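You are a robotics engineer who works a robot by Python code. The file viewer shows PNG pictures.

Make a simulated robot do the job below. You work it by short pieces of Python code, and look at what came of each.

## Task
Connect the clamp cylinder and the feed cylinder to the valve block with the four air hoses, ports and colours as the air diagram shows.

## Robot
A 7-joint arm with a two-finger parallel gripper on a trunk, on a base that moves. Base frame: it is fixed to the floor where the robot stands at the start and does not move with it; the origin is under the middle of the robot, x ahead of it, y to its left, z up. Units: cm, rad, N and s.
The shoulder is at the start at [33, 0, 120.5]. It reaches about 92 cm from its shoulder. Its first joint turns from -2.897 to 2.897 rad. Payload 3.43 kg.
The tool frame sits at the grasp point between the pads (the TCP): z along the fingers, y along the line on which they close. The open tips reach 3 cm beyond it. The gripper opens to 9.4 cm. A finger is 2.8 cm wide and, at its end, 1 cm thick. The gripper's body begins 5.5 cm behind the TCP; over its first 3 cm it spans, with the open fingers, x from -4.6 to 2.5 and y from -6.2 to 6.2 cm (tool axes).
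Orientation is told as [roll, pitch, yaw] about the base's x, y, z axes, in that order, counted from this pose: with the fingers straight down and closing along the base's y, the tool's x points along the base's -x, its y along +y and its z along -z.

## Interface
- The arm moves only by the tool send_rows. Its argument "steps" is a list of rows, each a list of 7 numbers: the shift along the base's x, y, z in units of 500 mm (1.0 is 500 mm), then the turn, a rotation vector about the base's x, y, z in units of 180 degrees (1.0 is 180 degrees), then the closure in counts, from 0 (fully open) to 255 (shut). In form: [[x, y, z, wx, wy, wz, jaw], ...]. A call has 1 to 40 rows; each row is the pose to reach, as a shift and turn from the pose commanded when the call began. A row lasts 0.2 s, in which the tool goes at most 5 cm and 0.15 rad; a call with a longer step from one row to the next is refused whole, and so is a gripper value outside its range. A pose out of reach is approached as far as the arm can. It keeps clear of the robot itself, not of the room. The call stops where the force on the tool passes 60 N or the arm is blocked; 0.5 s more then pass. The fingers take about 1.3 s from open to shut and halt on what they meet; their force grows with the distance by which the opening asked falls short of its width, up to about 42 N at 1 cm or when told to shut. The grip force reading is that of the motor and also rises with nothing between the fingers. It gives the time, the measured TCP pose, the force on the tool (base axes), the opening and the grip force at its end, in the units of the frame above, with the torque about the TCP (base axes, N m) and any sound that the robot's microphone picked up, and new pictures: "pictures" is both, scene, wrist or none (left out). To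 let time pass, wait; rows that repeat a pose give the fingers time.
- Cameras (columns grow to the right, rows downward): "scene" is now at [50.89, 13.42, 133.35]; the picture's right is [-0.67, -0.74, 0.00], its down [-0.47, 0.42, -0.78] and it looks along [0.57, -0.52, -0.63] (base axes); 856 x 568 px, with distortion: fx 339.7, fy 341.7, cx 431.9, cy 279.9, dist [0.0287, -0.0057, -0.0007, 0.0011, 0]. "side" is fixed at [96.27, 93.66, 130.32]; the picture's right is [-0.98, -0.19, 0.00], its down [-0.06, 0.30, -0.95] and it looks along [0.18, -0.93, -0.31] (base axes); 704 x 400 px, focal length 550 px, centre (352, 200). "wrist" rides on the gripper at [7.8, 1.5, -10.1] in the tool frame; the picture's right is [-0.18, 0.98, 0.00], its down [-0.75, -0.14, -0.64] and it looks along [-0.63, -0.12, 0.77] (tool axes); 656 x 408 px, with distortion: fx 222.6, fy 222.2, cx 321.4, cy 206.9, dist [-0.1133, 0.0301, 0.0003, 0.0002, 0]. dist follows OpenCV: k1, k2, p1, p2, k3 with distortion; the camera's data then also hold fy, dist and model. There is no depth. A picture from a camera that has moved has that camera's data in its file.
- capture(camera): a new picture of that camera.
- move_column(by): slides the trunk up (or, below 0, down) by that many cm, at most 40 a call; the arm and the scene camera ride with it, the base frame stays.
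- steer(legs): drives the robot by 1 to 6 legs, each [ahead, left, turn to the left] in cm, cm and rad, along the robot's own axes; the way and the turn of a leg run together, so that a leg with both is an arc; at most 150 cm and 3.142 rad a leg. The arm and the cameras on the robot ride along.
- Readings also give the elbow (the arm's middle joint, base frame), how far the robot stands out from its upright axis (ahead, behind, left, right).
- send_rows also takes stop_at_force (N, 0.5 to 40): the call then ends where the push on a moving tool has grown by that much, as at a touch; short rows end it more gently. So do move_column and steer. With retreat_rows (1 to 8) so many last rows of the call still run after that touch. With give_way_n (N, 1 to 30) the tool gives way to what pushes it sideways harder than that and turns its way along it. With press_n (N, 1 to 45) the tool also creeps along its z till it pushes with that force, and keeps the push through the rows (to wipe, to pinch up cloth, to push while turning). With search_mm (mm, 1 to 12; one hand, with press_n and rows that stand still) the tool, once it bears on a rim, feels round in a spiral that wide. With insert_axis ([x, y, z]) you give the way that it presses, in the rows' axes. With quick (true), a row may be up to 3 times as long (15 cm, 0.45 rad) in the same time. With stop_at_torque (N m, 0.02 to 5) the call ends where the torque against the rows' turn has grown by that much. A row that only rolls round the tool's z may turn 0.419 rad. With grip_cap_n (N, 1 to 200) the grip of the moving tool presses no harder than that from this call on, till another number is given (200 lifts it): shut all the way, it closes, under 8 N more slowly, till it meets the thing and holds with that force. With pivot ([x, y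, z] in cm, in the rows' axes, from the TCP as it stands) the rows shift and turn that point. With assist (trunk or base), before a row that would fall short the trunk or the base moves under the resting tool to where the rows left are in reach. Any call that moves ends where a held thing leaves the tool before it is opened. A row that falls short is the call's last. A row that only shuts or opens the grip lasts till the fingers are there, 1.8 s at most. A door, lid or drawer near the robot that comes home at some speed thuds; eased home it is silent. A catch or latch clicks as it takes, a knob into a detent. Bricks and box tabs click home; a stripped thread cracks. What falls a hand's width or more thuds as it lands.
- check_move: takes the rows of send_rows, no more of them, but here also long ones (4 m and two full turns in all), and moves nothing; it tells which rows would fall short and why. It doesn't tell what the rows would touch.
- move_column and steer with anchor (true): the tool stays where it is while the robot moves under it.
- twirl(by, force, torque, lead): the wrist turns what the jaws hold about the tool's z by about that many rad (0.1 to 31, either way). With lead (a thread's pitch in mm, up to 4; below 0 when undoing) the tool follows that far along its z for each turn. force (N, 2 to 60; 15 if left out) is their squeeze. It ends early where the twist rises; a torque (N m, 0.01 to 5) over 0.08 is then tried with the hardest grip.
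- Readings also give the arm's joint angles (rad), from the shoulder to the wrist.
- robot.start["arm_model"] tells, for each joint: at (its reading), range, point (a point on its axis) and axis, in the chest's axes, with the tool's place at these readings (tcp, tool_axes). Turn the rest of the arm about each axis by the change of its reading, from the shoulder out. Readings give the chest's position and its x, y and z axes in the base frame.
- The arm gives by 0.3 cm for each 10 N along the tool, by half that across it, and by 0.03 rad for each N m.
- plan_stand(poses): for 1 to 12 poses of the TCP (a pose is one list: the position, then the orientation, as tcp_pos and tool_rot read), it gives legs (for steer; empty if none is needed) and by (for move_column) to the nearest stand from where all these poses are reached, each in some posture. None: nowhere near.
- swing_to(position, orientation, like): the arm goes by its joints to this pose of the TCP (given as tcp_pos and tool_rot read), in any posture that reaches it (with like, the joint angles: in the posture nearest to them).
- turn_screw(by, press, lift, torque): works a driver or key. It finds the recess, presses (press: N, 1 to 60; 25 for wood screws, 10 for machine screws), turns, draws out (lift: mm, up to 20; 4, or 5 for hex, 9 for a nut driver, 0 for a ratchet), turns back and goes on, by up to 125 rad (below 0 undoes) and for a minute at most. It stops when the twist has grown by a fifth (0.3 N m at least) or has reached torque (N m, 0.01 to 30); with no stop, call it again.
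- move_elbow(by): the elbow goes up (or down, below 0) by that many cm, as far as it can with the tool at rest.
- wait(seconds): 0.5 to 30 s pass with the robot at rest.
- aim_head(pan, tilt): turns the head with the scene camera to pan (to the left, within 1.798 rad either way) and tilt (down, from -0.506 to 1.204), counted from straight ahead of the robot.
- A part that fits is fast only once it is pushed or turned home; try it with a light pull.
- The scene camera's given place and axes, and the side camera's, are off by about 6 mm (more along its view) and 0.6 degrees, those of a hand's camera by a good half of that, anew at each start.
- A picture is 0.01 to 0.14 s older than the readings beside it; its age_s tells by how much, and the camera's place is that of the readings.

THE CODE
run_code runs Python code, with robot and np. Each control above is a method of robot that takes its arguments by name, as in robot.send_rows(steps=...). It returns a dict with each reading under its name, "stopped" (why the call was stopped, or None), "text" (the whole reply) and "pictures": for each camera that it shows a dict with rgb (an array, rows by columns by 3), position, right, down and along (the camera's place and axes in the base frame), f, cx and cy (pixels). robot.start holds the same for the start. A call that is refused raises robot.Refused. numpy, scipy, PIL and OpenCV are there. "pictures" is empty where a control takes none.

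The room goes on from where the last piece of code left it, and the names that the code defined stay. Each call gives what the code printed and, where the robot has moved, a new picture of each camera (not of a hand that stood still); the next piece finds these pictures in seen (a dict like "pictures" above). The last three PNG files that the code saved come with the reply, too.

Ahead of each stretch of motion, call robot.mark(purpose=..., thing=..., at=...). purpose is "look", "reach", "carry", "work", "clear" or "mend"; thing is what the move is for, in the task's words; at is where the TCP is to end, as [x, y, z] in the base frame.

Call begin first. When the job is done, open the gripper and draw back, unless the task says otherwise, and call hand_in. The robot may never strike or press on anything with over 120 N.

Request:
begin()

```text
The code runs in /workdir/runs/start0.
time_s: 0.0
tcp_pos: [39.67, -37.6, 112.07]
tool_rot: [0.0, 0.0, 0.001]
ft_force: [-0.5, 0.2, -0.1]
wrist_torque: [0.01, -0.04, 0.02]
gripper_width: 9.38
grip_force: 0.1
joint angles: [0.496, 1.471, 1.136, 1.955, -1.642, -2.011, -2.443]
elbow: [64.19, -20.75, 118.37]
trunk travel left (down, up): [-40.0, 21.0]
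robot x, y, heading: [-0.04, 0.26, 0.004]
stands out: [72.1, 45.0, 29.0, 48.1]
chest position: [33.05, 0.01, 120.44]
chest axes: [[1.0, 0.0, -0.0002], [0.0, 1.0, 0.0001], [0.0002, -0.0001, 1.0]]
head pan, tilt: [-0.738, 0.684]
at 0 s; pictures: scene, wrist, side
```

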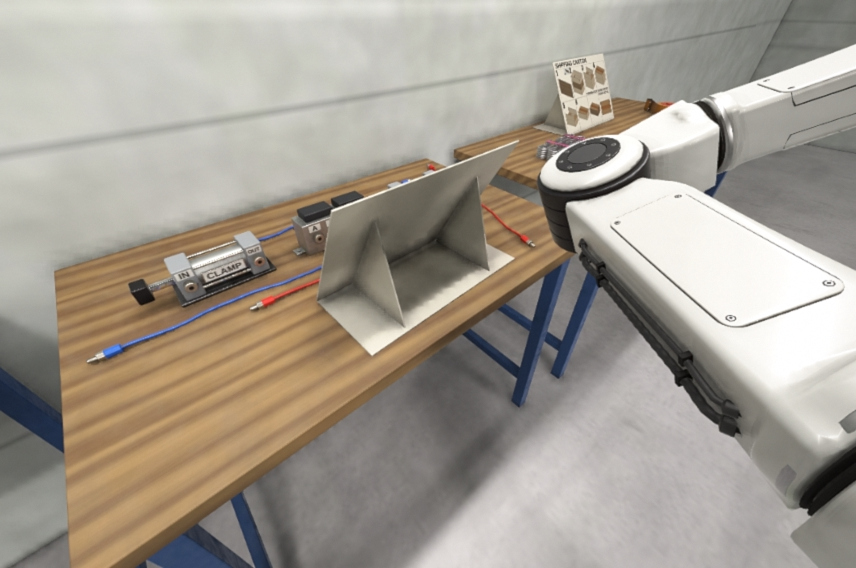

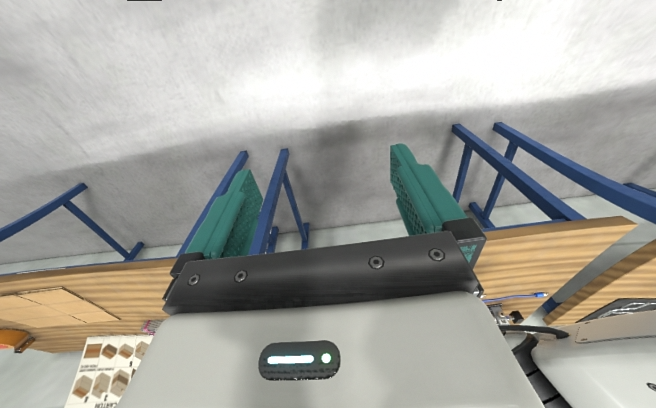

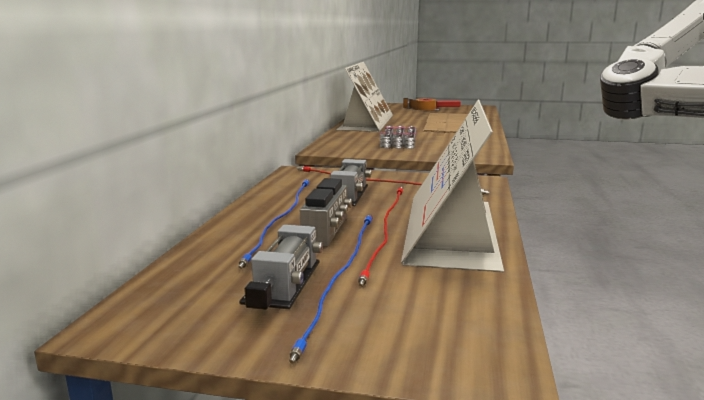

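```python
from PIL import Image
import cv2, json
s=robot.start
print(s.keys())
for k,v in s.items():
    if k not in('pictures','text'): print(k,v)
for k,p in s['pictures'].items():
    print(k,{a:(b if a!='rgb' else b.shape) for a,b in p.items()})
def crop(p,box,scale,name):
    im=Image.fromarray(p['rgb'] if isinstance(p,dict) else p).crop(box)
    im=im.resize((int(im.width*scale),int(im.height*scale)),Image.BICUBIC); im.save(name)
crop(s['pictures']['side'],(220,80,540,380),4,'a.png')
crop(s['pictures']['scene'],(60,120,580,400),2.5,'b.png')
```

```text
dict_keys(['stopped', 'text', 'time_s', 'tcp_pos', 'tool_rot', 'ft_force', 'wrist_torque', 'gripper_width', 'grip_force', 'joint angles', 'elbow', 'trunk travel left (down, up)', 'robot x, y, heading', 'stands out', 'chest position', 'chest axes', 'head pan, tilt', 'pictures', 'arm_model'])
stopped None
time_s 0.0
tcp_pos [39.67, -37.6, 112.07]
tool_rot [0.0, 0.0, 0.001]
ft_force [-0.5, 0.2, -0.1]
wrist_torque [0.01, -0.04, 0.02]
gripper_width 9.38
grip_force 0.1
joint angles [0.496, 1.471, 1.136, 1.955, -1.642, -2.011, -2.443]
elbow [64.19, -20.75, 118.37]
trunk travel left (down, up) [-40.0, 21.0]
robot x, y, heading [-0.04, 0.26, 0.004]
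stands out [72.1, 45.0, 29.0, 48.1]
chest position [33.05, 0.01, 120.44]
chest axes [[1.0, 0.0, -0.0002], [0.0, 1.0, 0.0001], [0.0002, -0.0001, 1.0]]
head pan, tilt [-0.738, 0.684]
arm_model {'at': [0.49515, 1.47149, 1.13691, 1.95407, -1.64201, -2.0101, -2.44416], 'range': [[-2.86234, 2.86234], [-1.15192, 2.16421], [-2.56563, 2.56563], [0.03491, 2.56563], [-2.86234, 2.86234], [-2.00713, 2.00713], [-3.00197, 3.00197]], 'point': [[-0.02, 0.01, 10.03], [-0.02, 0.01, 0.03], [9.73, -5.25, -1.07], [30.99, -20.6, -2.07], [26.18, -29.52, 2.64], [6.52, -37.59, 12.15], [6.52, -37.59, 5.15]], 'axis': [[0.0002, -0.0001, -1.0], [-0.4751, -0.8799, 0.0], [0.8756, -0.4728, -0.099], [-0.2787, -0.3273, -0.9029], [-0.6933, -0.582, 0.425], [-0.6431, 0.7658, -0.0002], [0.0003, 0.0001, -1.0]], 'slides': [False, False, False, False, False, False, False], 'tcp': [6.52, -37.59, -8.35], 'tool_axes': [[-1.0, -0.0011, -0.0003], [-0.0011, 1.0, 0.0001], [0.0003, 0.0001, -1.0]]}
scene {'position': array([ 50.89,  13.42, 133.35]), 'right': array([-6.728e-01, -7.399e-01,  1.000e-04]), 'down': array([-0.4674,  0.425 , -0.7752]), 'along': array([ 0.5735, -0.5215, -0.6318]), 'f': 339.7, 'cx': 431.9, 'cy': 279.9, 'fy': 341.7, 'dist': array([ 0.0287, -0.0057, -0.0007,  0.0011,  0.    ]), 'model': 'radial', 'age_s': 0.028, 'rgb': (568, 856, 3)}
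wrist {'position': array([ 31.71, -36.31, 122.12]), 'right': array([1.829e-01, 9.831e-01, 7.000e-04]), 'down': array([ 0.7543, -0.1407,  0.6413]), 'along': array([ 0.6306, -0.1167, -0.7673]), 'f': 222.6, 'cx': 321.4, 'cy': 206.9, 'fy': 222.2, 'dist': array([-0.1133,  0.0301,  0.0003,  0.0002,  0.    ]), 'model': 'radial', 'age_s': 0.023, 'rgb': (408, 656, 3)}
side {'position': array([ 96.27,  93.66, 130.32]), 'right': array([-0.9823, -0.1876,  0.    ]), 'down': array([-0.0576,  0.3016, -0.9517]), 'along': array([ 0.1785, -0.9348, -0.3071]), 'f': 549.5, 'cx': 352.0, 'cy': 200.0, 'age_s': 0.058, 'rgb': (400, 704, 3)}
at 0 s; pictures: a.png, b.png
```

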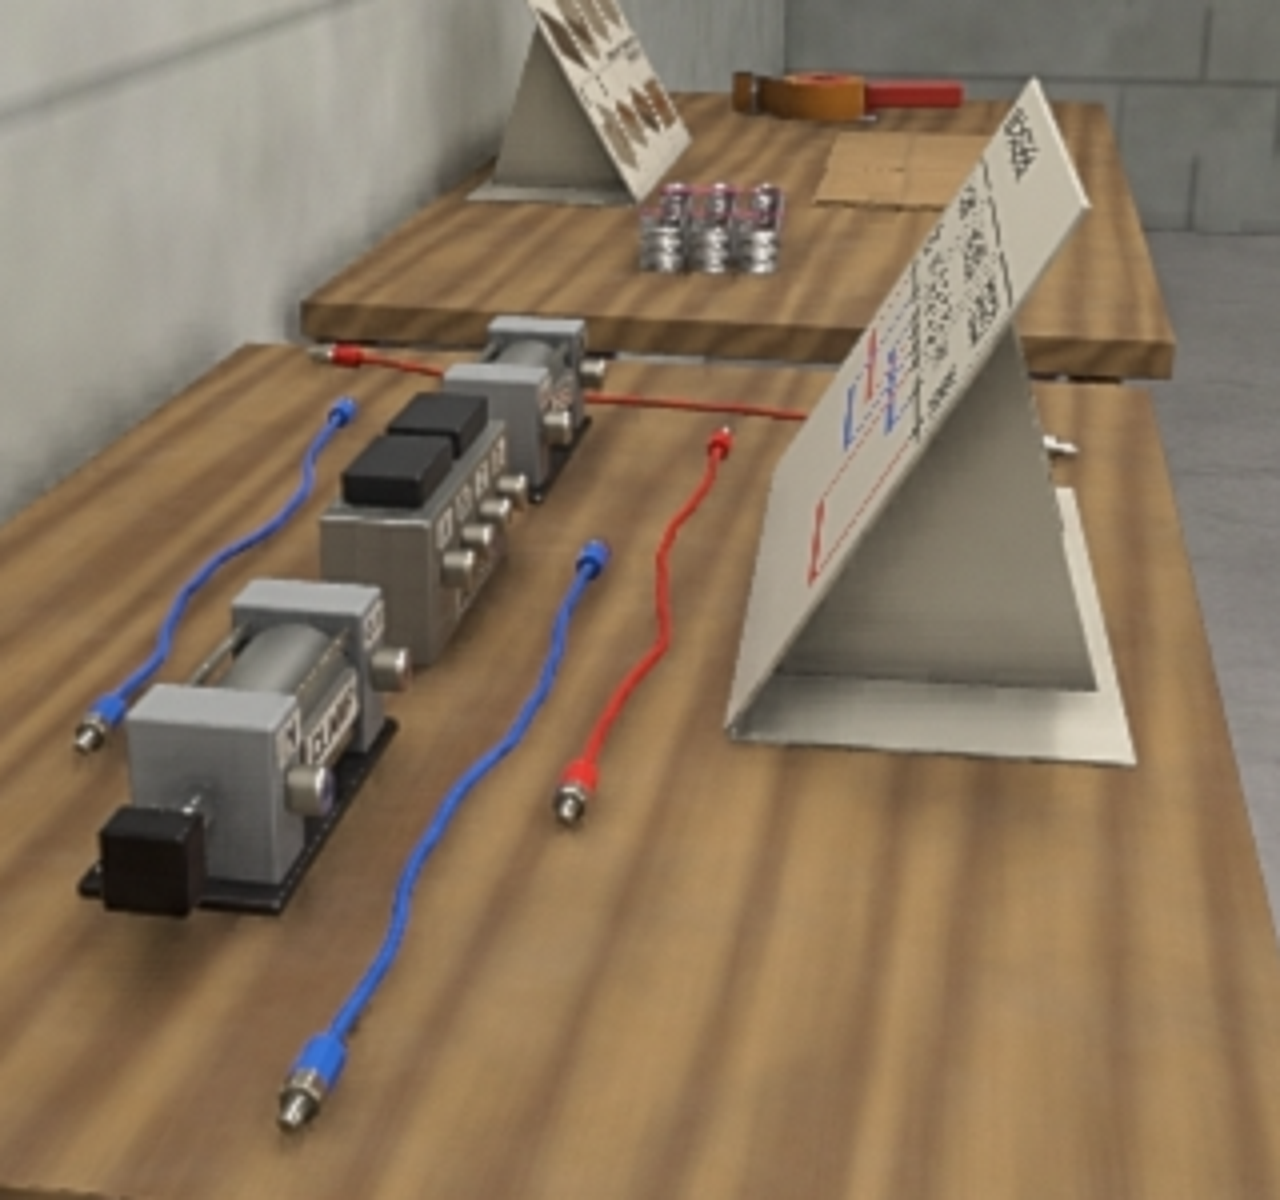

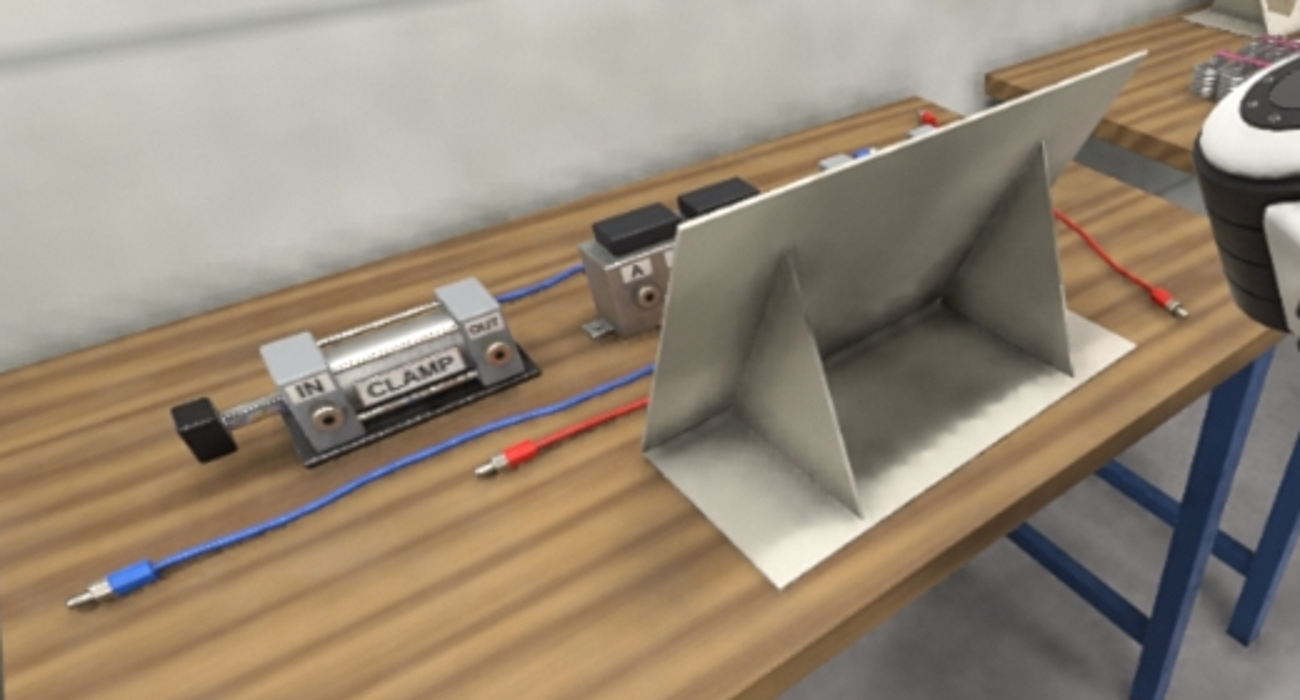

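```python
def K(p): return np.array([[p['f'],0,p['cx']],[0,p.get('fy',p['f']),p['cy']],[0,0,1.]])
def D(p): return np.array(p.get('dist',np.zeros(5)),float)
def Rc(p): return np.array([p['right'],p['down'],p['along']],float)
def ray(p,uv):
    n=cv2.undistortPointsIter(np.array([[uv]],float),K(p),D(p),None,None,(cv2.TERM_CRITERIA_COUNT|cv2.TERM_CRITERIA_EPS,100,1e-9))[0,0]
    d=Rc(p).T@np.array([n[0],n[1],1.]); return np.array(p['position'],float),d/np.linalg.norm(d)
def proj(p,X):
    X=np.atleast_2d(np.array(X,float)); c=(X-p['position'])@Rc(p).T
    uv,_=cv2.projectPoints(c,np.zeros(3),np.zeros(3),K(p),D(p)); return uv[:,0].squeeze()
def onz(p,uv,z):
    o,d=ray(p,uv); return o+d*(z-o[2])/d[2]
def onplane(p,uv,P,n):
    o,d=ray(p,uv); n=np.array(n,float); return o+d*((np.array(P)-o)@n)/(d@n)
def tri(*obs):
    A=np.zeros((3,3));b=np.zeros(3);rs=[]
    for p,uv in obs:
        o,d=ray(p,uv);M=np.eye(3)-np.outer(d,d);A+=M;b+=M@o;rs.append((o,M))
    X=np.linalg.solve(A,b); return X,[round(float(np.linalg.norm(M@(X-o))),2) for o,M in rs]
np.set_printoptions(precision=2,suppress=True,linewidth=160)
sc0=s['pictures']['scene'];sd0=s['pictures']['side']
A=lambda x,y:(220+x/4-.375,80+y/4-.375)
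B=lambda x,y:(60+x/2.5-.3,120+y/2.5-.3)
pts={'blue1 tip':((293,1122),(68,604)),'blue1 grip':((320,1058),(132,577)),'red1 tip':((570,815),(476,472)),'red1 grip':((580,777),(521,453)),
'clamp IN':((325,790),(328,421)),'clamp OUT':((402,668),(499,355)),'A':((470,568),(648,296)),
'card top near':((1088,205),(680,226)),'card top far':((1035,80),(1146,52)),'card foot near back':((728,738),(643,453)),'card foot near front':((1135,765),(783,588)),'card foot far front':((1072,490),(1136,346)),
'red2 tip':((1075,450),(1186,315)),'red2 grip far':((345,355),(928,118)),'table far corner':((245,345),(918,96))}
for k,(a,b) in pts.items(): print(k,*tri((sd0,A(*a)),(sc0,B(*b))))
print(tri((sd0,(35,351)),(sc0,(55,270))))
```

```text
blue1 tip [116.35  31.57  86.42] [0.01, 0.01]
blue1 grip [116.29  28.12  86.61] [0.17, 0.17]
red1 tip [110.94   7.19  86.54] [0.04, 0.04]
red1 grip [111.     3.66  86.55] [0.21, 0.21]
clamp IN [120.06  13.93  90.03] [0.15, 0.15]
clamp OUT [120.     0.86  90.06] [0.21, 0.21]
A [119.79 -13.04  90.14] [0.14, 0.14]
card top near [ 90.06  -4.23 112.15] [0.21, 0.21]
card top far [ 91.2  -46.25 112.03] [0.25, 0.25]
card foot near back [105.06  -3.81  85.78] [0.08, 0.08]
card foot near front [85.9  -4.45 85.74] [0.09, 0.09]
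card foot far front [ 87.02 -46.07  85.86] [0.17, 0.17]
red2 tip [ 86.55 -53.38  86.38] [0.19, 0.19]
red2 grip far [142.15 -69.04  86.38] [0.1, 0.1]
table far corner [152.93 -76.63  84.83] [0.04, 0.04]
(array([154.19,  34.63,  85.31]), [0.12, 0.12])
at 0 s; pictures: none, as the robot has not moved
```

```python
robot.mark(purpose="look",thing="air diagram, valve block and hoses",at=[39.7,-37.6,132])
r=robot.move_column(by=20)
print(r['text'])
r=robot.aim_head(pan=-0.35,tilt=1.0)
print(r['text'])
sc1=r['pictures']['scene']
```

```text
time_s: 3.2
tcp_pos: [39.65, -37.66, 131.98]
tool_rot: [0.0, 0.001, 0.001]
ft_force: [0.4, 0.4, -0.5]
wrist_torque: [0.04, 0.01, 0.02]
gripper_width: 9.38
grip_force: 0.1
joint angles: [0.492, 1.463, 1.141, 1.958, -1.634, -2.009, -2.442]
elbow: [64.05, -20.58, 138.3]
trunk travel left (down, up): [-60.0, 1.0]
robot x, y, heading: [-0.04, 0.26, 0.004]
stands out: [72.2, 45.0, 29.0, 48.1]
chest position: [32.88, -0.02, 140.62]
chest axes: [[1.0, 0.0, -0.0001], [0.0, 1.0, 0.0], [0.0001, 0.0, 1.0]]
head pan, tilt: [-0.738, 0.684]
time_s: 4.4
tcp_pos: [39.65, -37.67, 132.02]
tool_rot: [0.0, 0.0, 0.001]
ft_force: [-0.7, 0.6, 0.3]
wrist_torque: [0.0, -0.01, 0.0]
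gripper_width: 9.38
grip_force: 0.1
joint angles: [0.494, 1.464, 1.14, 1.957, -1.634, -2.009, -2.442]
elbow: [63.85, -20.99, 138.44]
trunk travel left (down, up): [-60.0, 1.0]
robot x, y, heading: [-0.04, 0.26, 0.004]
stands out: [72.2, 45.0, 29.0, 48.1]
chest position: [32.88, -0.02, 140.62]
chest axes: [[1.0, 0.0, -0.0002], [0.0, 1.0, 0.0001], [0.0002, -0.0001, 1.0]]
head pan, tilt: [-0.351, 0.998]
at 4 s; pictures: scene, wrist, side
```

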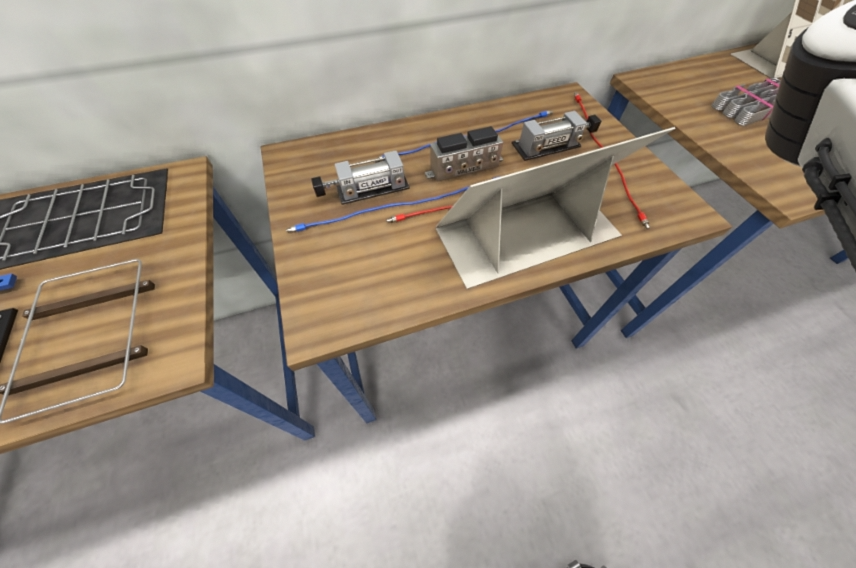

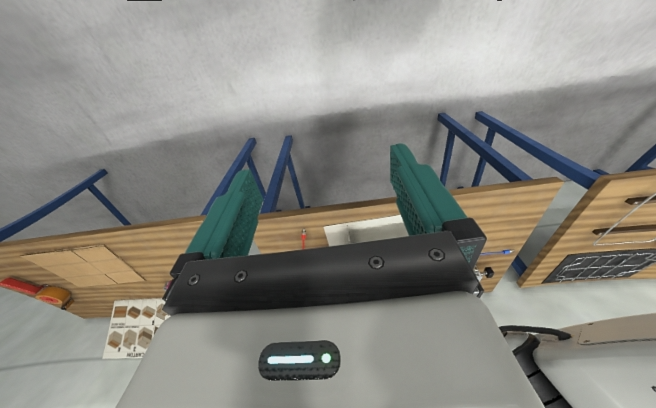

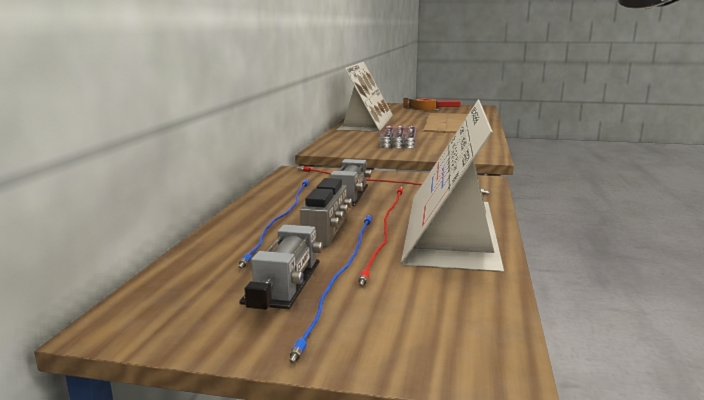

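```python
print(sc1['position'])
for k,uv,z in [('base bit',(590,563),20),('base bit',(590,563),30),('base bit',(590,563),10),('legL',(370,420),0),('legR',(577,346),0),('leg next R',(627,335),0),('leg next L',(310,437),0),('cornerL',(289,364),85.7),('cornerR',(731,227),85.7)]:
    print(k,onz(sc1,uv,z))
w=seen['wrist']
for uv in[(145,0),(498,0)]:
    for z in (5,20,30): print(uv,onz(w,uv,z))
crop(sc1,(270,70,690,300),3.5,'a.png')
crop(sc1,(500,500,700,568),4,'b.png')
for P in ([[116,28,89,0,0,1.57],[115,14,92,0,0,0],[115,-30,92,0,0,0]],[[133,-2,89,0,0,1.57],[115,-13,92,0,0,0]],[[142,-69,89,0,0,0]]):
    print(robot.plan_stand(poses=P)['text'])
```

```text
[ 51.07  16.97 151.05]
base bit [ 21.42 -21.76  20.  ]
base bit [ 23.68 -18.81  30.  ]
base bit [ 19.15 -24.72  10.  ]
legL [86.42 31.53  0.  ]
legR [ 84.71 -67.58  -0.  ]
leg next R [ 81.45 -92.73   0.  ]
leg next L [88.65 55.91  0.  ]
cornerL [81.89 35.61 85.7 ]
cornerR [ 79.56 -72.51  85.7 ]
(145, 0) [   0.99 -116.89    5.  ]
(145, 0) [   4.35 -108.08   20.  ]
(145, 0) [   6.59 -102.2    30.  ]
(498, 0) [32.18 49.79  5.  ]
(498, 0) [32.13 40.37 20.  ]
(498, 0) [32.09 34.09 30.  ]
legs: [[37.5, 0.0, 0.0]]
by: -10.0
legs: [[52.5, 0.0, 0.0]]
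by: 0.0
legs: [[67.5, -37.5, 0.0]]
by: -10.0
at 4 s; pictures: scene, wrist, side, a.png, b.png
```

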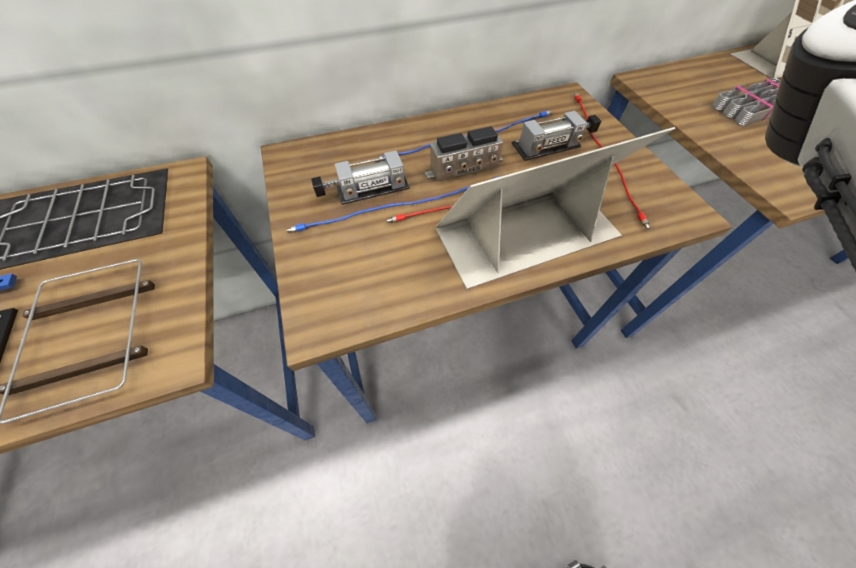

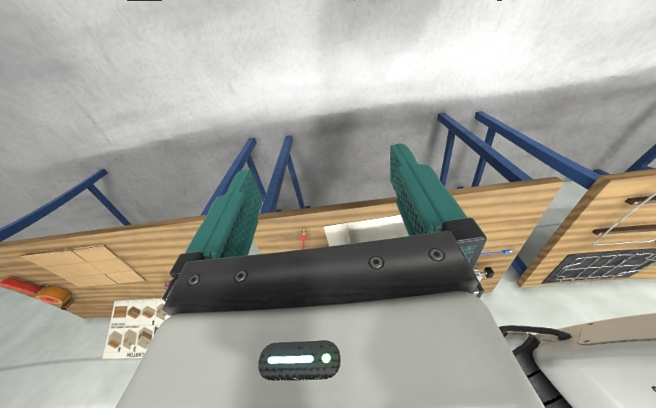

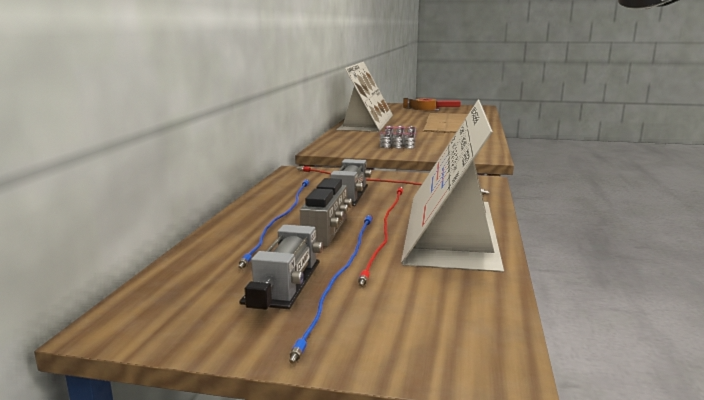

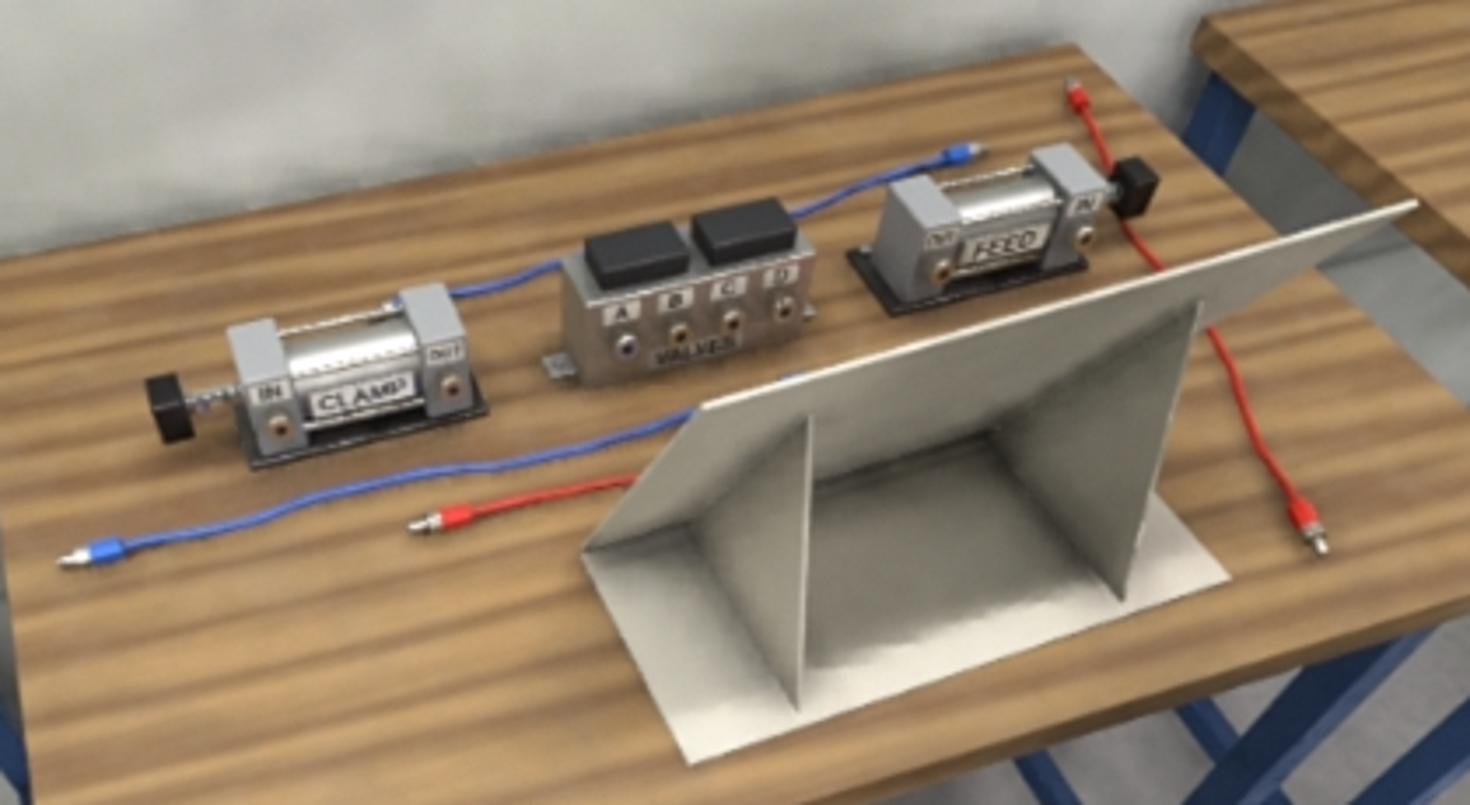

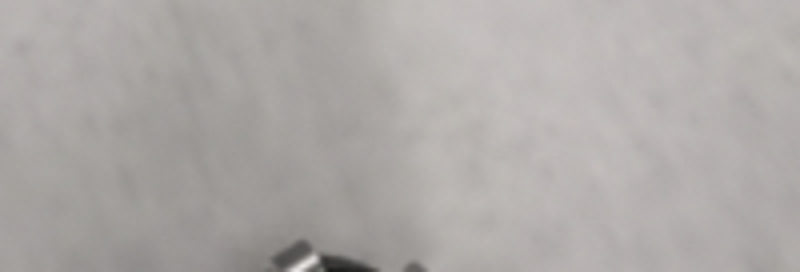

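```python
robot.mark(purpose="reach",thing="air hoses and air diagram",at=[86.7,-53,132])
r=robot.steer(legs=[[47,-16,0]])
print(r['text'])
r=robot.aim_head(pan=-0.75,tilt=1.2)
print(r['text'])
sc2=r['pictures']['scene']
print(sc2['position'])
```

```text
time_s: 8.9
tcp_pos: [86.17, -53.42, 132.08]
tool_rot: [0.0, 0.0, 0.001]
ft_force: [-0.6, 0.4, -1.0]
wrist_torque: [-0.01, 0.0, 0.01]
gripper_width: 9.38
grip_force: 0.0
joint angles: [0.494, 1.464, 1.14, 1.957, -1.635, -2.009, -2.443]
elbow: [110.49, -36.78, 138.5]
trunk travel left (down, up): [-60.3, 0.7]
robot x, y, heading: [46.71, -16.09, 0.002]
stands out: [72.2, 45.0, 30.9, 48.1]
chest position: [79.55, -15.91, 140.71]
chest axes: [[1.0, 0.0008, -0.0002], [-0.0008, 1.0, 0.0002], [0.0002, -0.0002, 1.0]]
head pan, tilt: [-0.351, 0.998]
time_s: 10.2
tcp_pos: [86.12, -53.39, 132.09]
tool_rot: [0.0, 0.0, 0.001]
ft_force: [-0.6, -0.1, -0.2]
wrist_torque: [-0.01, 0.01, 0.0]
gripper_width: 9.38
grip_force: 0.0
joint angles: [0.494, 1.464, 1.14, 1.957, -1.635, -2.009, -2.443]
elbow: [110.54, -36.43, 138.48]
trunk travel left (down, up): [-60.3, 0.7]
robot x, y, heading: [46.68, -16.08, 0.002]
stands out: [72.1, 45.0, 30.9, 48.1]
chest position: [79.5, -15.88, 140.71]
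chest axes: [[1.0, 0.0008, -0.0002], [-0.0008, 1.0, 0.0001], [0.0002, -0.0001, 1.0]]
head pan, tilt: [-0.752, 1.199]
[ 94.97  -0.36 149.73]
at 10 s; pictures: scene, wrist, side
```

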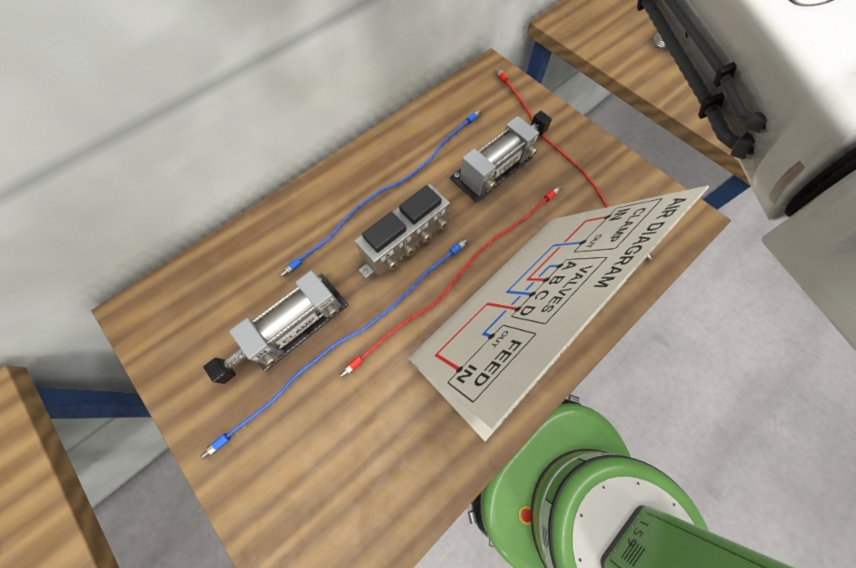

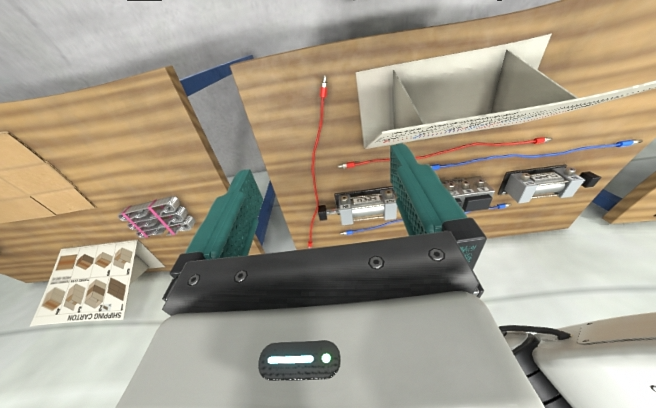

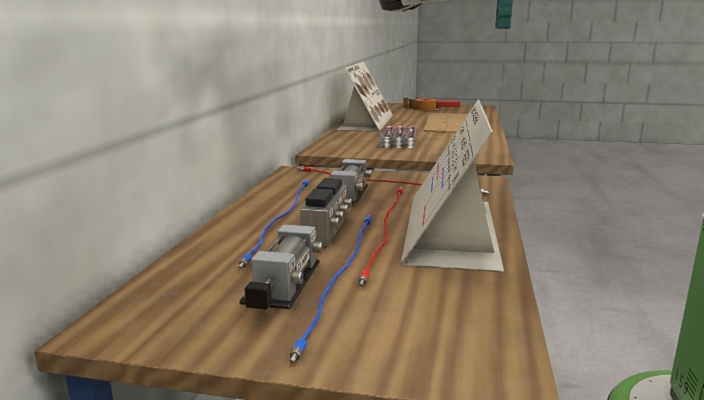

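```python
def avgcap(cam,n=4):
    ps=[robot.capture(camera=cam)['pictures'][cam] for i in range(n)]
    p=dict(ps[-1]); p['rgb']=np.mean([q['rgb'] for q in ps],0).round().astype(np.uint8); return p
sc2=avgcap('scene')
src=np.float32([(708,186),(485,441),(409,359),(553,219)])
dst=np.float32([(0,0),(1050,0),(1050,750),(0,750)])
H=cv2.getPerspectiveTransform(src,dst)
Image.fromarray(cv2.warpPerspective(sc2['rgb'],H,(1050,750),flags=cv2.INTER_CUBIC)).save('a.png')
def topview(p,z,x0,x1,y0,y1,sc,name,grid=5):
    # picture: up=+x, left=+y
    xs=np.arange(x1,x0,-1/sc); ys=np.arange(y1,y0,-1/sc)
    X,Y=np.meshgrid(xs,ys,indexing='ij')
    P=np.stack([X,Y,np.full_like(X,z)],-1).reshape(-1,3)
    c=(P-p['position'])@Rc(p).T; x=c[:,0]/c[:,2]; y=c[:,1]/c[:,2]; r2=x*x+y*y; k1,k2,p1,p2,k3=D(p)
    f=1+k1*r2+k2*r2*r2; xd=x*f+2*p1*x*y+p2*(r2+2*x*x); yd=y*f+p1*(r2+2*y*y)+2*p2*x*y
    u=(xd*p['f']+p['cx']); v=(yd*p.get('fy',p['f'])+p['cy']); bad=(c[:,2]<=0)|(r2>6); u[bad]=-9
    im=cv2.remap(p['rgb'],u.reshape(X.shape).astype('f4'),v.reshape(X.shape).astype('f4'),cv2.INTER_CUBIC)
    ov=im.copy()
    for gx in np.arange(np.ceil(x0/grid)*grid,x1,grid):
        r_=int(round((x1-gx)*sc)); cv2.line(ov,(0,r_),(im.shape[1],r_),(255,255,255),1); cv2.putText(im,'%g'%gx,(2,r_-2),0,.45,(255,255,0),1)
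    for gy in np.arange(np.ceil(y0/grid)*grid,y1,grid):
        c_=int(round((y1-gy)*sc)); cv2.line(ov,(c_,0),(c_,im.shape[0]),(255,255,255),1); cv2.putText(im,'%g'%gy,(c_+2,12),0,.45,(255,255,0),1)
    im=cv2.addWeighted(im,.75,ov,.25,0)
    Image.fromarray(im).save(name); return im
topview(sc2,86.5,78,156,-80,40,12,'b.png');
```

```text
at 10 s; pictures: a.png, b.png
```

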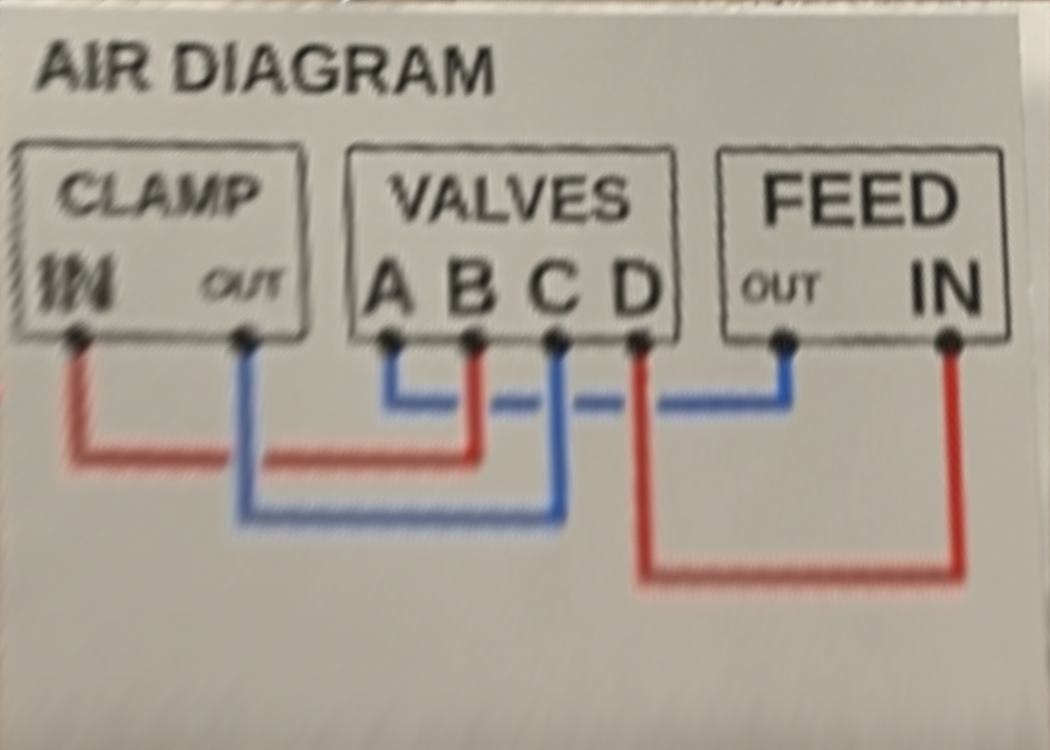

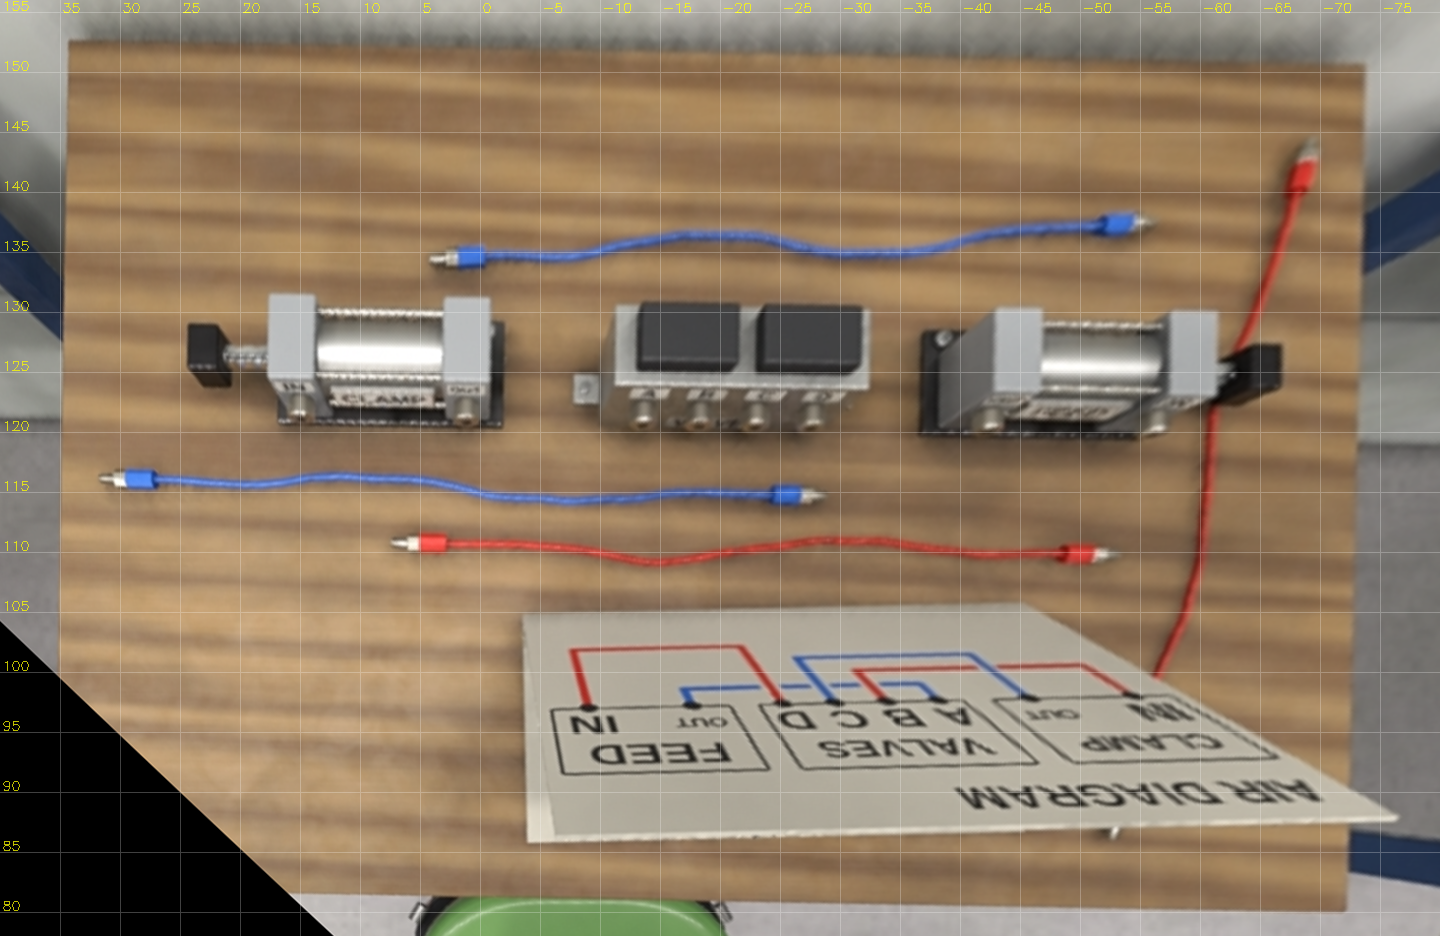

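```python
from scipy.spatial.transform import Rotation as Rot, Slerp
am=s['arm_model']; q0=np.array(am['at']); PT=np.array(am['point']); AX=np.array(am['axis']); AX/=np.linalg.norm(AX,axis=1)[:,None]; QR=np.array(am['range'])
print(np.array(am['tool_axes']))
def fk(q,chest):
    R=np.eye(3);t=np.zeros(3);pts=[];axs=[]
    for i in range(7):
        pts.append(R@PT[i]+t);axs.append(R@AX[i])
        Ri=Rot.from_rotvec(AX[i]*(q[i]-q0[i])).as_matrix()
        t=R@(PT[i]-Ri@PT[i])+t; R=R@Ri
    return R@np.array(am['tcp'])+t+chest, R@np.array(am['tool_axes']).T, np.array(pts)+chest, np.array(axs)
R0=np.diag([-1.,1,-1])
def Rt(rpy): return Rot.from_euler('xyz',rpy).as_matrix()@R0
def rpy_of(R): return Rot.from_matrix(R@R0.T).as_euler('xyz')
def ikstep(q,P,R,chest,it=30):
    q=np.array(q,float)
    for _ in range(it):
        p,Rr,pts,axs=fk(q,chest)
        e=np.r_[(P-p)/30,Rot.from_matrix(R@Rr.T).as_rotvec()]
        if np.linalg.norm(e)<1e-4: break
        J=np.r_[np.cross(axs,p-pts).T/30,axs.T]
        dq=J.T@np.linalg.solve(J@J.T+1e-4*np.eye(6),e); dq*=min(1,.2/np.abs(dq).max())
        q=np.clip(q+dq,QR[:,0],QR[:,1])
    return q,np.linalg.norm(e)
def simpath(q,chest,way,n=15,verbose=True):
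    p,R,_,_=fk(q,chest)
    for P,rpy in way:
        P=np.array(P,float);R1=Rt(rpy);sl=Slerp([0,1],Rot.from_matrix([R,R1]));worst=0
        for t in np.linspace(0,1,n+1)[1:]:
            q,e=ikstep(q,p+(P-p)*t,sl(t).as_matrix(),chest);worst=max(worst,e)
        p,R=P,R1
        if verbose: print(P,np.array(rpy),'q',q,'elbow',fk(q,chest)[2][3],'err %.3f'%worst)
    return q
chest=np.array(r['chest position']);qn=np.array(r['joint angles'])
print(fk(qn,chest)[0],r['tcp_pos'])
h=np.pi/2
simpath(qn,chest,[([108,-35,122],[0,0,-.8]),([114.8,-25.5,100],[0,0,-h]),([114.8,-25.5,89],[0,0,-h]),([115,-40,92.5],[0,0,0]),([115,5,100],[0,0,h]),([115,5,89],[0,0,h]),([115,-13,92.5],[0,0,0]),([111,4,89],[0,0,h]),([115,14,92.5],[0,0,0]),([134,1,89],[0,0,h])]);
crop(sc2,(180,40,640,480),3,'a.png')
```

```text
[[-1. -0. -0.]
 [-0.  1.  0.]
 [ 0.  0. -1.]]
[ 86.02 -53.48 132.04] [86.12, -53.39, 132.09]
[108. -35. 122.] [ 0.   0.  -0.8] q [-0.41  1.24  1.28  2.15 -1.43 -1.98 -0.86] elbow [113.44  -5.02 129.79] err 0.000
[114.8 -25.5 100. ] [ 0.    0.   -1.57] q [-0.82  1.12  1.8   1.92 -1.07 -1.53  0.41] elbow [104.57   5.81 123.68] err 0.000
[114.8 -25.5  89. ] [ 0.    0.   -1.57] q [-0.82  0.98  1.94  1.7  -0.92 -1.35  0.5 ] elbow [102.59   3.8  119.07] err 0.000
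[115.  -40.   92.5] [0 0 0] q [-0.44  0.63  1.39  1.62 -0.63 -1.72 -1.02] elbow [101.34  -9.67 111.17] err 0.000
[115.   5. 100.] [0.   0.   1.57] q [-1.57  0.62  1.28  1.83 -0.64 -1.95 -1.49] elbow [ 83.07   6.55 111.16] err 0.000
[115.   5.  89.] [0.   0.   1.57] q [-1.65  0.51  1.41  1.62 -0.51 -1.69 -1.38] elbow [ 81.68   3.14 108.73] err 0.000
[115.  -13.   92.5] [0 0 0] q [-1.35  0.73  1.74  1.84 -0.73 -1.66 -0.53] elbow [ 88.51   7.11 112.79] err 0.000
[111.   4.  89.] [0.   0.   1.57] q [-1.88  0.5   1.6   1.75 -0.5  -1.71 -1.37] elbow [ 77.7    2.08 108.1 ] err 0.000
[115.   14.   92.5] [0 0 0] q [-1.6   0.94  1.61  1.45 -0.95 -1.46  0.1 ] elbow [ 82.35  14.07 118.69] err 0.000
[134.   1.  89.] [0.   0.   1.57] q [-0.81  0.85  1.08  0.87 -0.73 -1.41 -1.51] elbow [101.78   2.92 117.49] err 0.000
at 10 s; pictures: a.png
```

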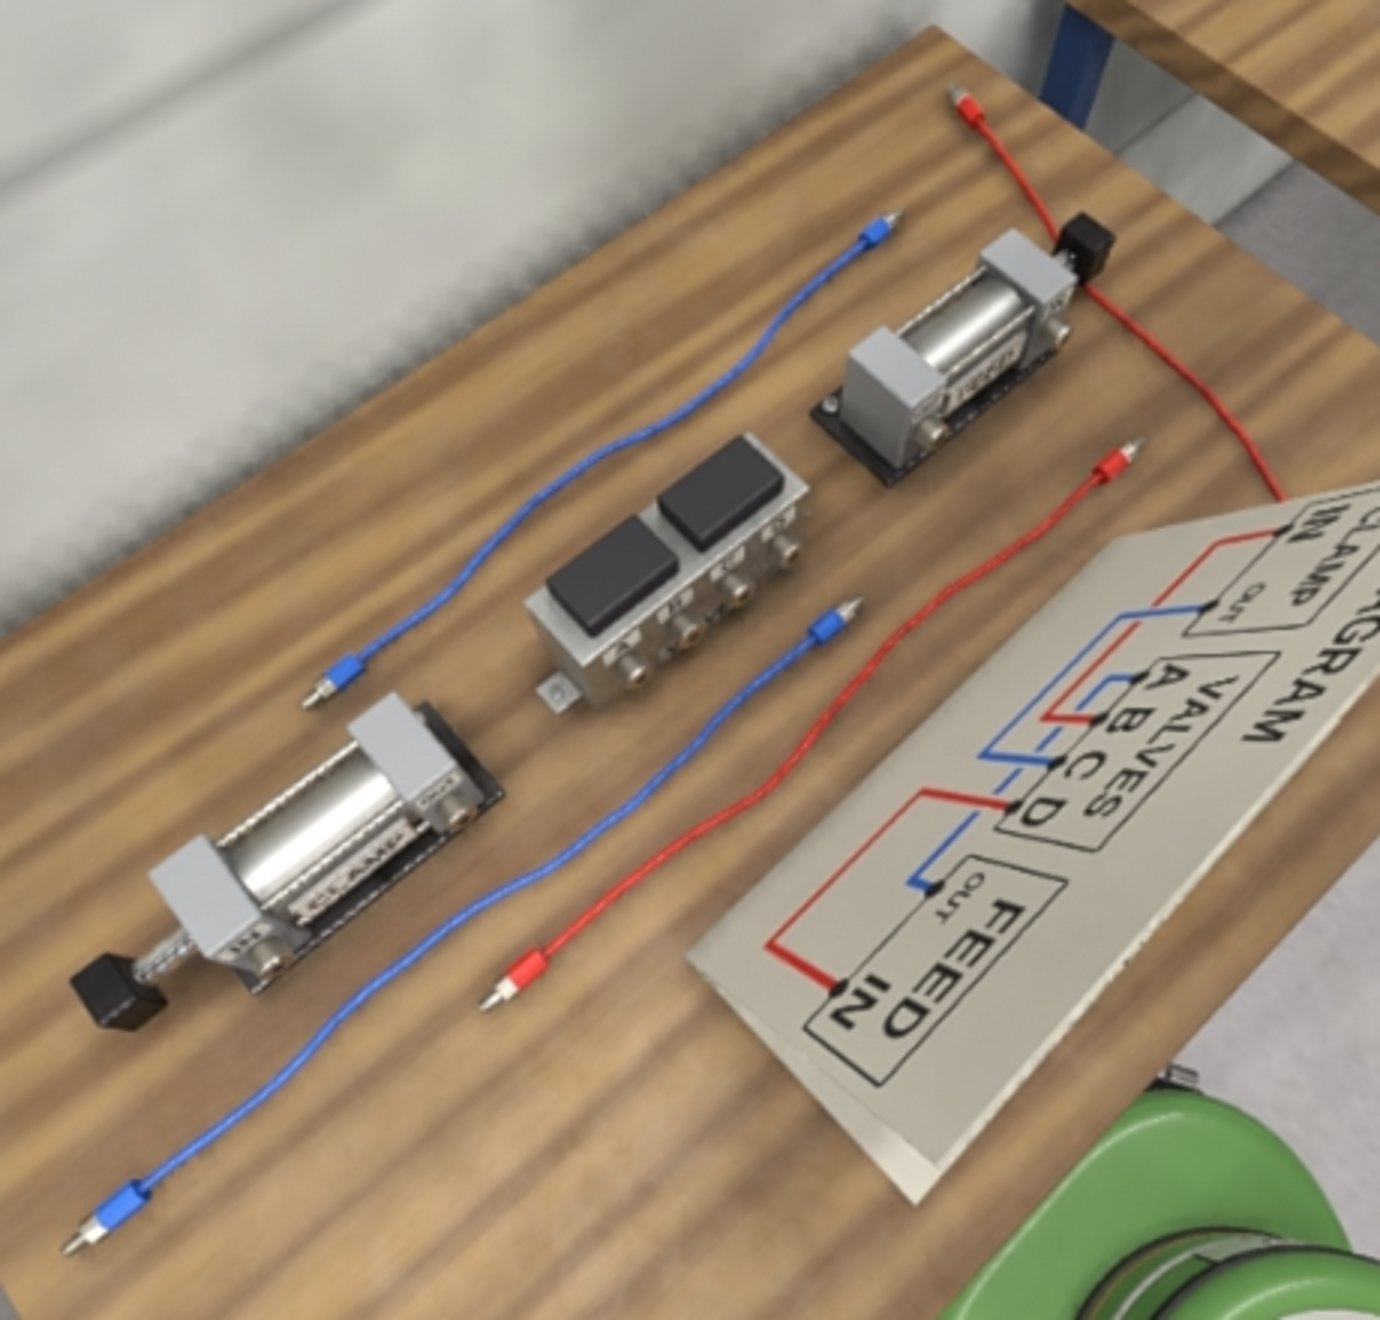

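```python
cur={'p':np.array(r['tcp_pos']),'R':Rt(r['tool_rot'])}
def rows_for(way,p=None,R=None):
    p=cur['p'] if p is None else p; R=cur['R'] if R is None else R
    return [list((np.array(P)-p)/50)+list(Rot.from_matrix(Rt(o)@R.T).as_rotvec()/np.pi)+[j] for P,o,j in way]
c=robot.check_move(steps=rows_for([([108,-35,122],[0,0,-.8],0),([114.8,-25.5,100],[0,0,-h],0),([114.8,-25.5,89],[0,0,-h],0),([115,-40,92.5],[0,0,0],0),([115,5,100],[0,0,h],0)]))
print(c)
C=lambda x,y:(180+x/3-.33,40+y/3-.33)
E=lambda x,y:(270+x/3.5-.36,70+y/3.5-.36)
ports={'CI':((270,966),(281,428),(325,790)),'CO':((460,817),(452,387),(402,668)),'A':((637,676),(627,348),(470,568)),'B':((689,634),(680,334),(487,535)),'C':((741,594),(733,321),(505,510)),'D':((790,553),(785,309),(521,487)),'FO':((935,436),(942,272),(566,428)),'FI':((1060,335),(1086,237),(599,373))}
for k,(a,b,c_) in ports.items(): print(k,*tri((sc2,C(*a)),(sc1,E(*b)),(sd0,A(*c_))))
print('blue1 R',*tri((sc2,C(828,626)),(sd0,A(594,560))))
print('blue1 L',*tri((sc2,C(121,1207)),(sd0,A(320,1058)),(sc1,E(105,551))))
print('red1 L',*tri((sc2,C(525,971)),(sd0,A(580,777)),(sc1,E(456,516))))
print('red1 R',*tri((sc2,C(1112,466)),(sd0,A(720,445))))
print('valve top FL',*tri((sc2,C(583,665)),(sd0,A(430,520)),(sc1,E(583,302))))
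print('valve top BL',*tri((sc2,C(526,604)),(sd0,A(322,518)),(sc1,E(560,256))))
print('sol top FL',*tri((sc2,C(594,625)),(sd0,A(423,478)),(sc1,E(598,272))))
print('clamp top FL',*tri((sc2,C(212,953)),(sd0,A(277,728)),(sc1,E(241,381))))
print('clamp top BL',*tri((sc2,C(150,872)),(sd0,A(128,722)),(sc1,E(227,328))))
```

```text
{'stopped': None, 'text': 'every row is in reach', 'every row is in reach': '', 'pictures': {}}
CI [119.97  14.12  90.23] [0.16, 0.19, 0.1]
CO [119.81   1.08  90.24] [0.2, 0.09, 0.25]
A [119.54 -12.82  90.18] [0.18, 0.19, 0.31]
B [119.43 -17.14  90.44] [0.23, 0.26, 0.44]
C [119.31 -21.56  90.45] [0.26, 0.21, 0.44]
D [119.3  -26.04  90.38] [0.21, 0.23, 0.41]
FO [119.2  -40.04  90.02] [0.15, 0.11, 0.25]
FI [119.03 -53.12  90.1 ] [0.24, 0.24, 0.42]
blue1 R [114.98 -25.55  86.52] [0.23, 0.23]
blue1 L [116.09  28.28  86.72] [0.14, 0.28, 0.14]
red1 L [110.79   3.98  86.76] [0.2, 0.3, 0.24]
red1 R [110.11 -49.76  86.56] [0.32, 0.32]
valve top FL [120.99  -9.95  93.81] [0.33, 0.26, 0.1]
valve top BL [126.77 -10.13  93.56] [0.38, 0.24, 0.18]
sol top FL [121.77 -11.6   95.48] [0.42, 0.24, 0.29]
clamp top FL [121.48  15.56  93.54] [0.27, 0.09, 0.2]
clamp top BL [127.79  15.55  93.28] [0.2, 0.13, 0.09]
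at 10 s; pictures: scene, wrist, side
```

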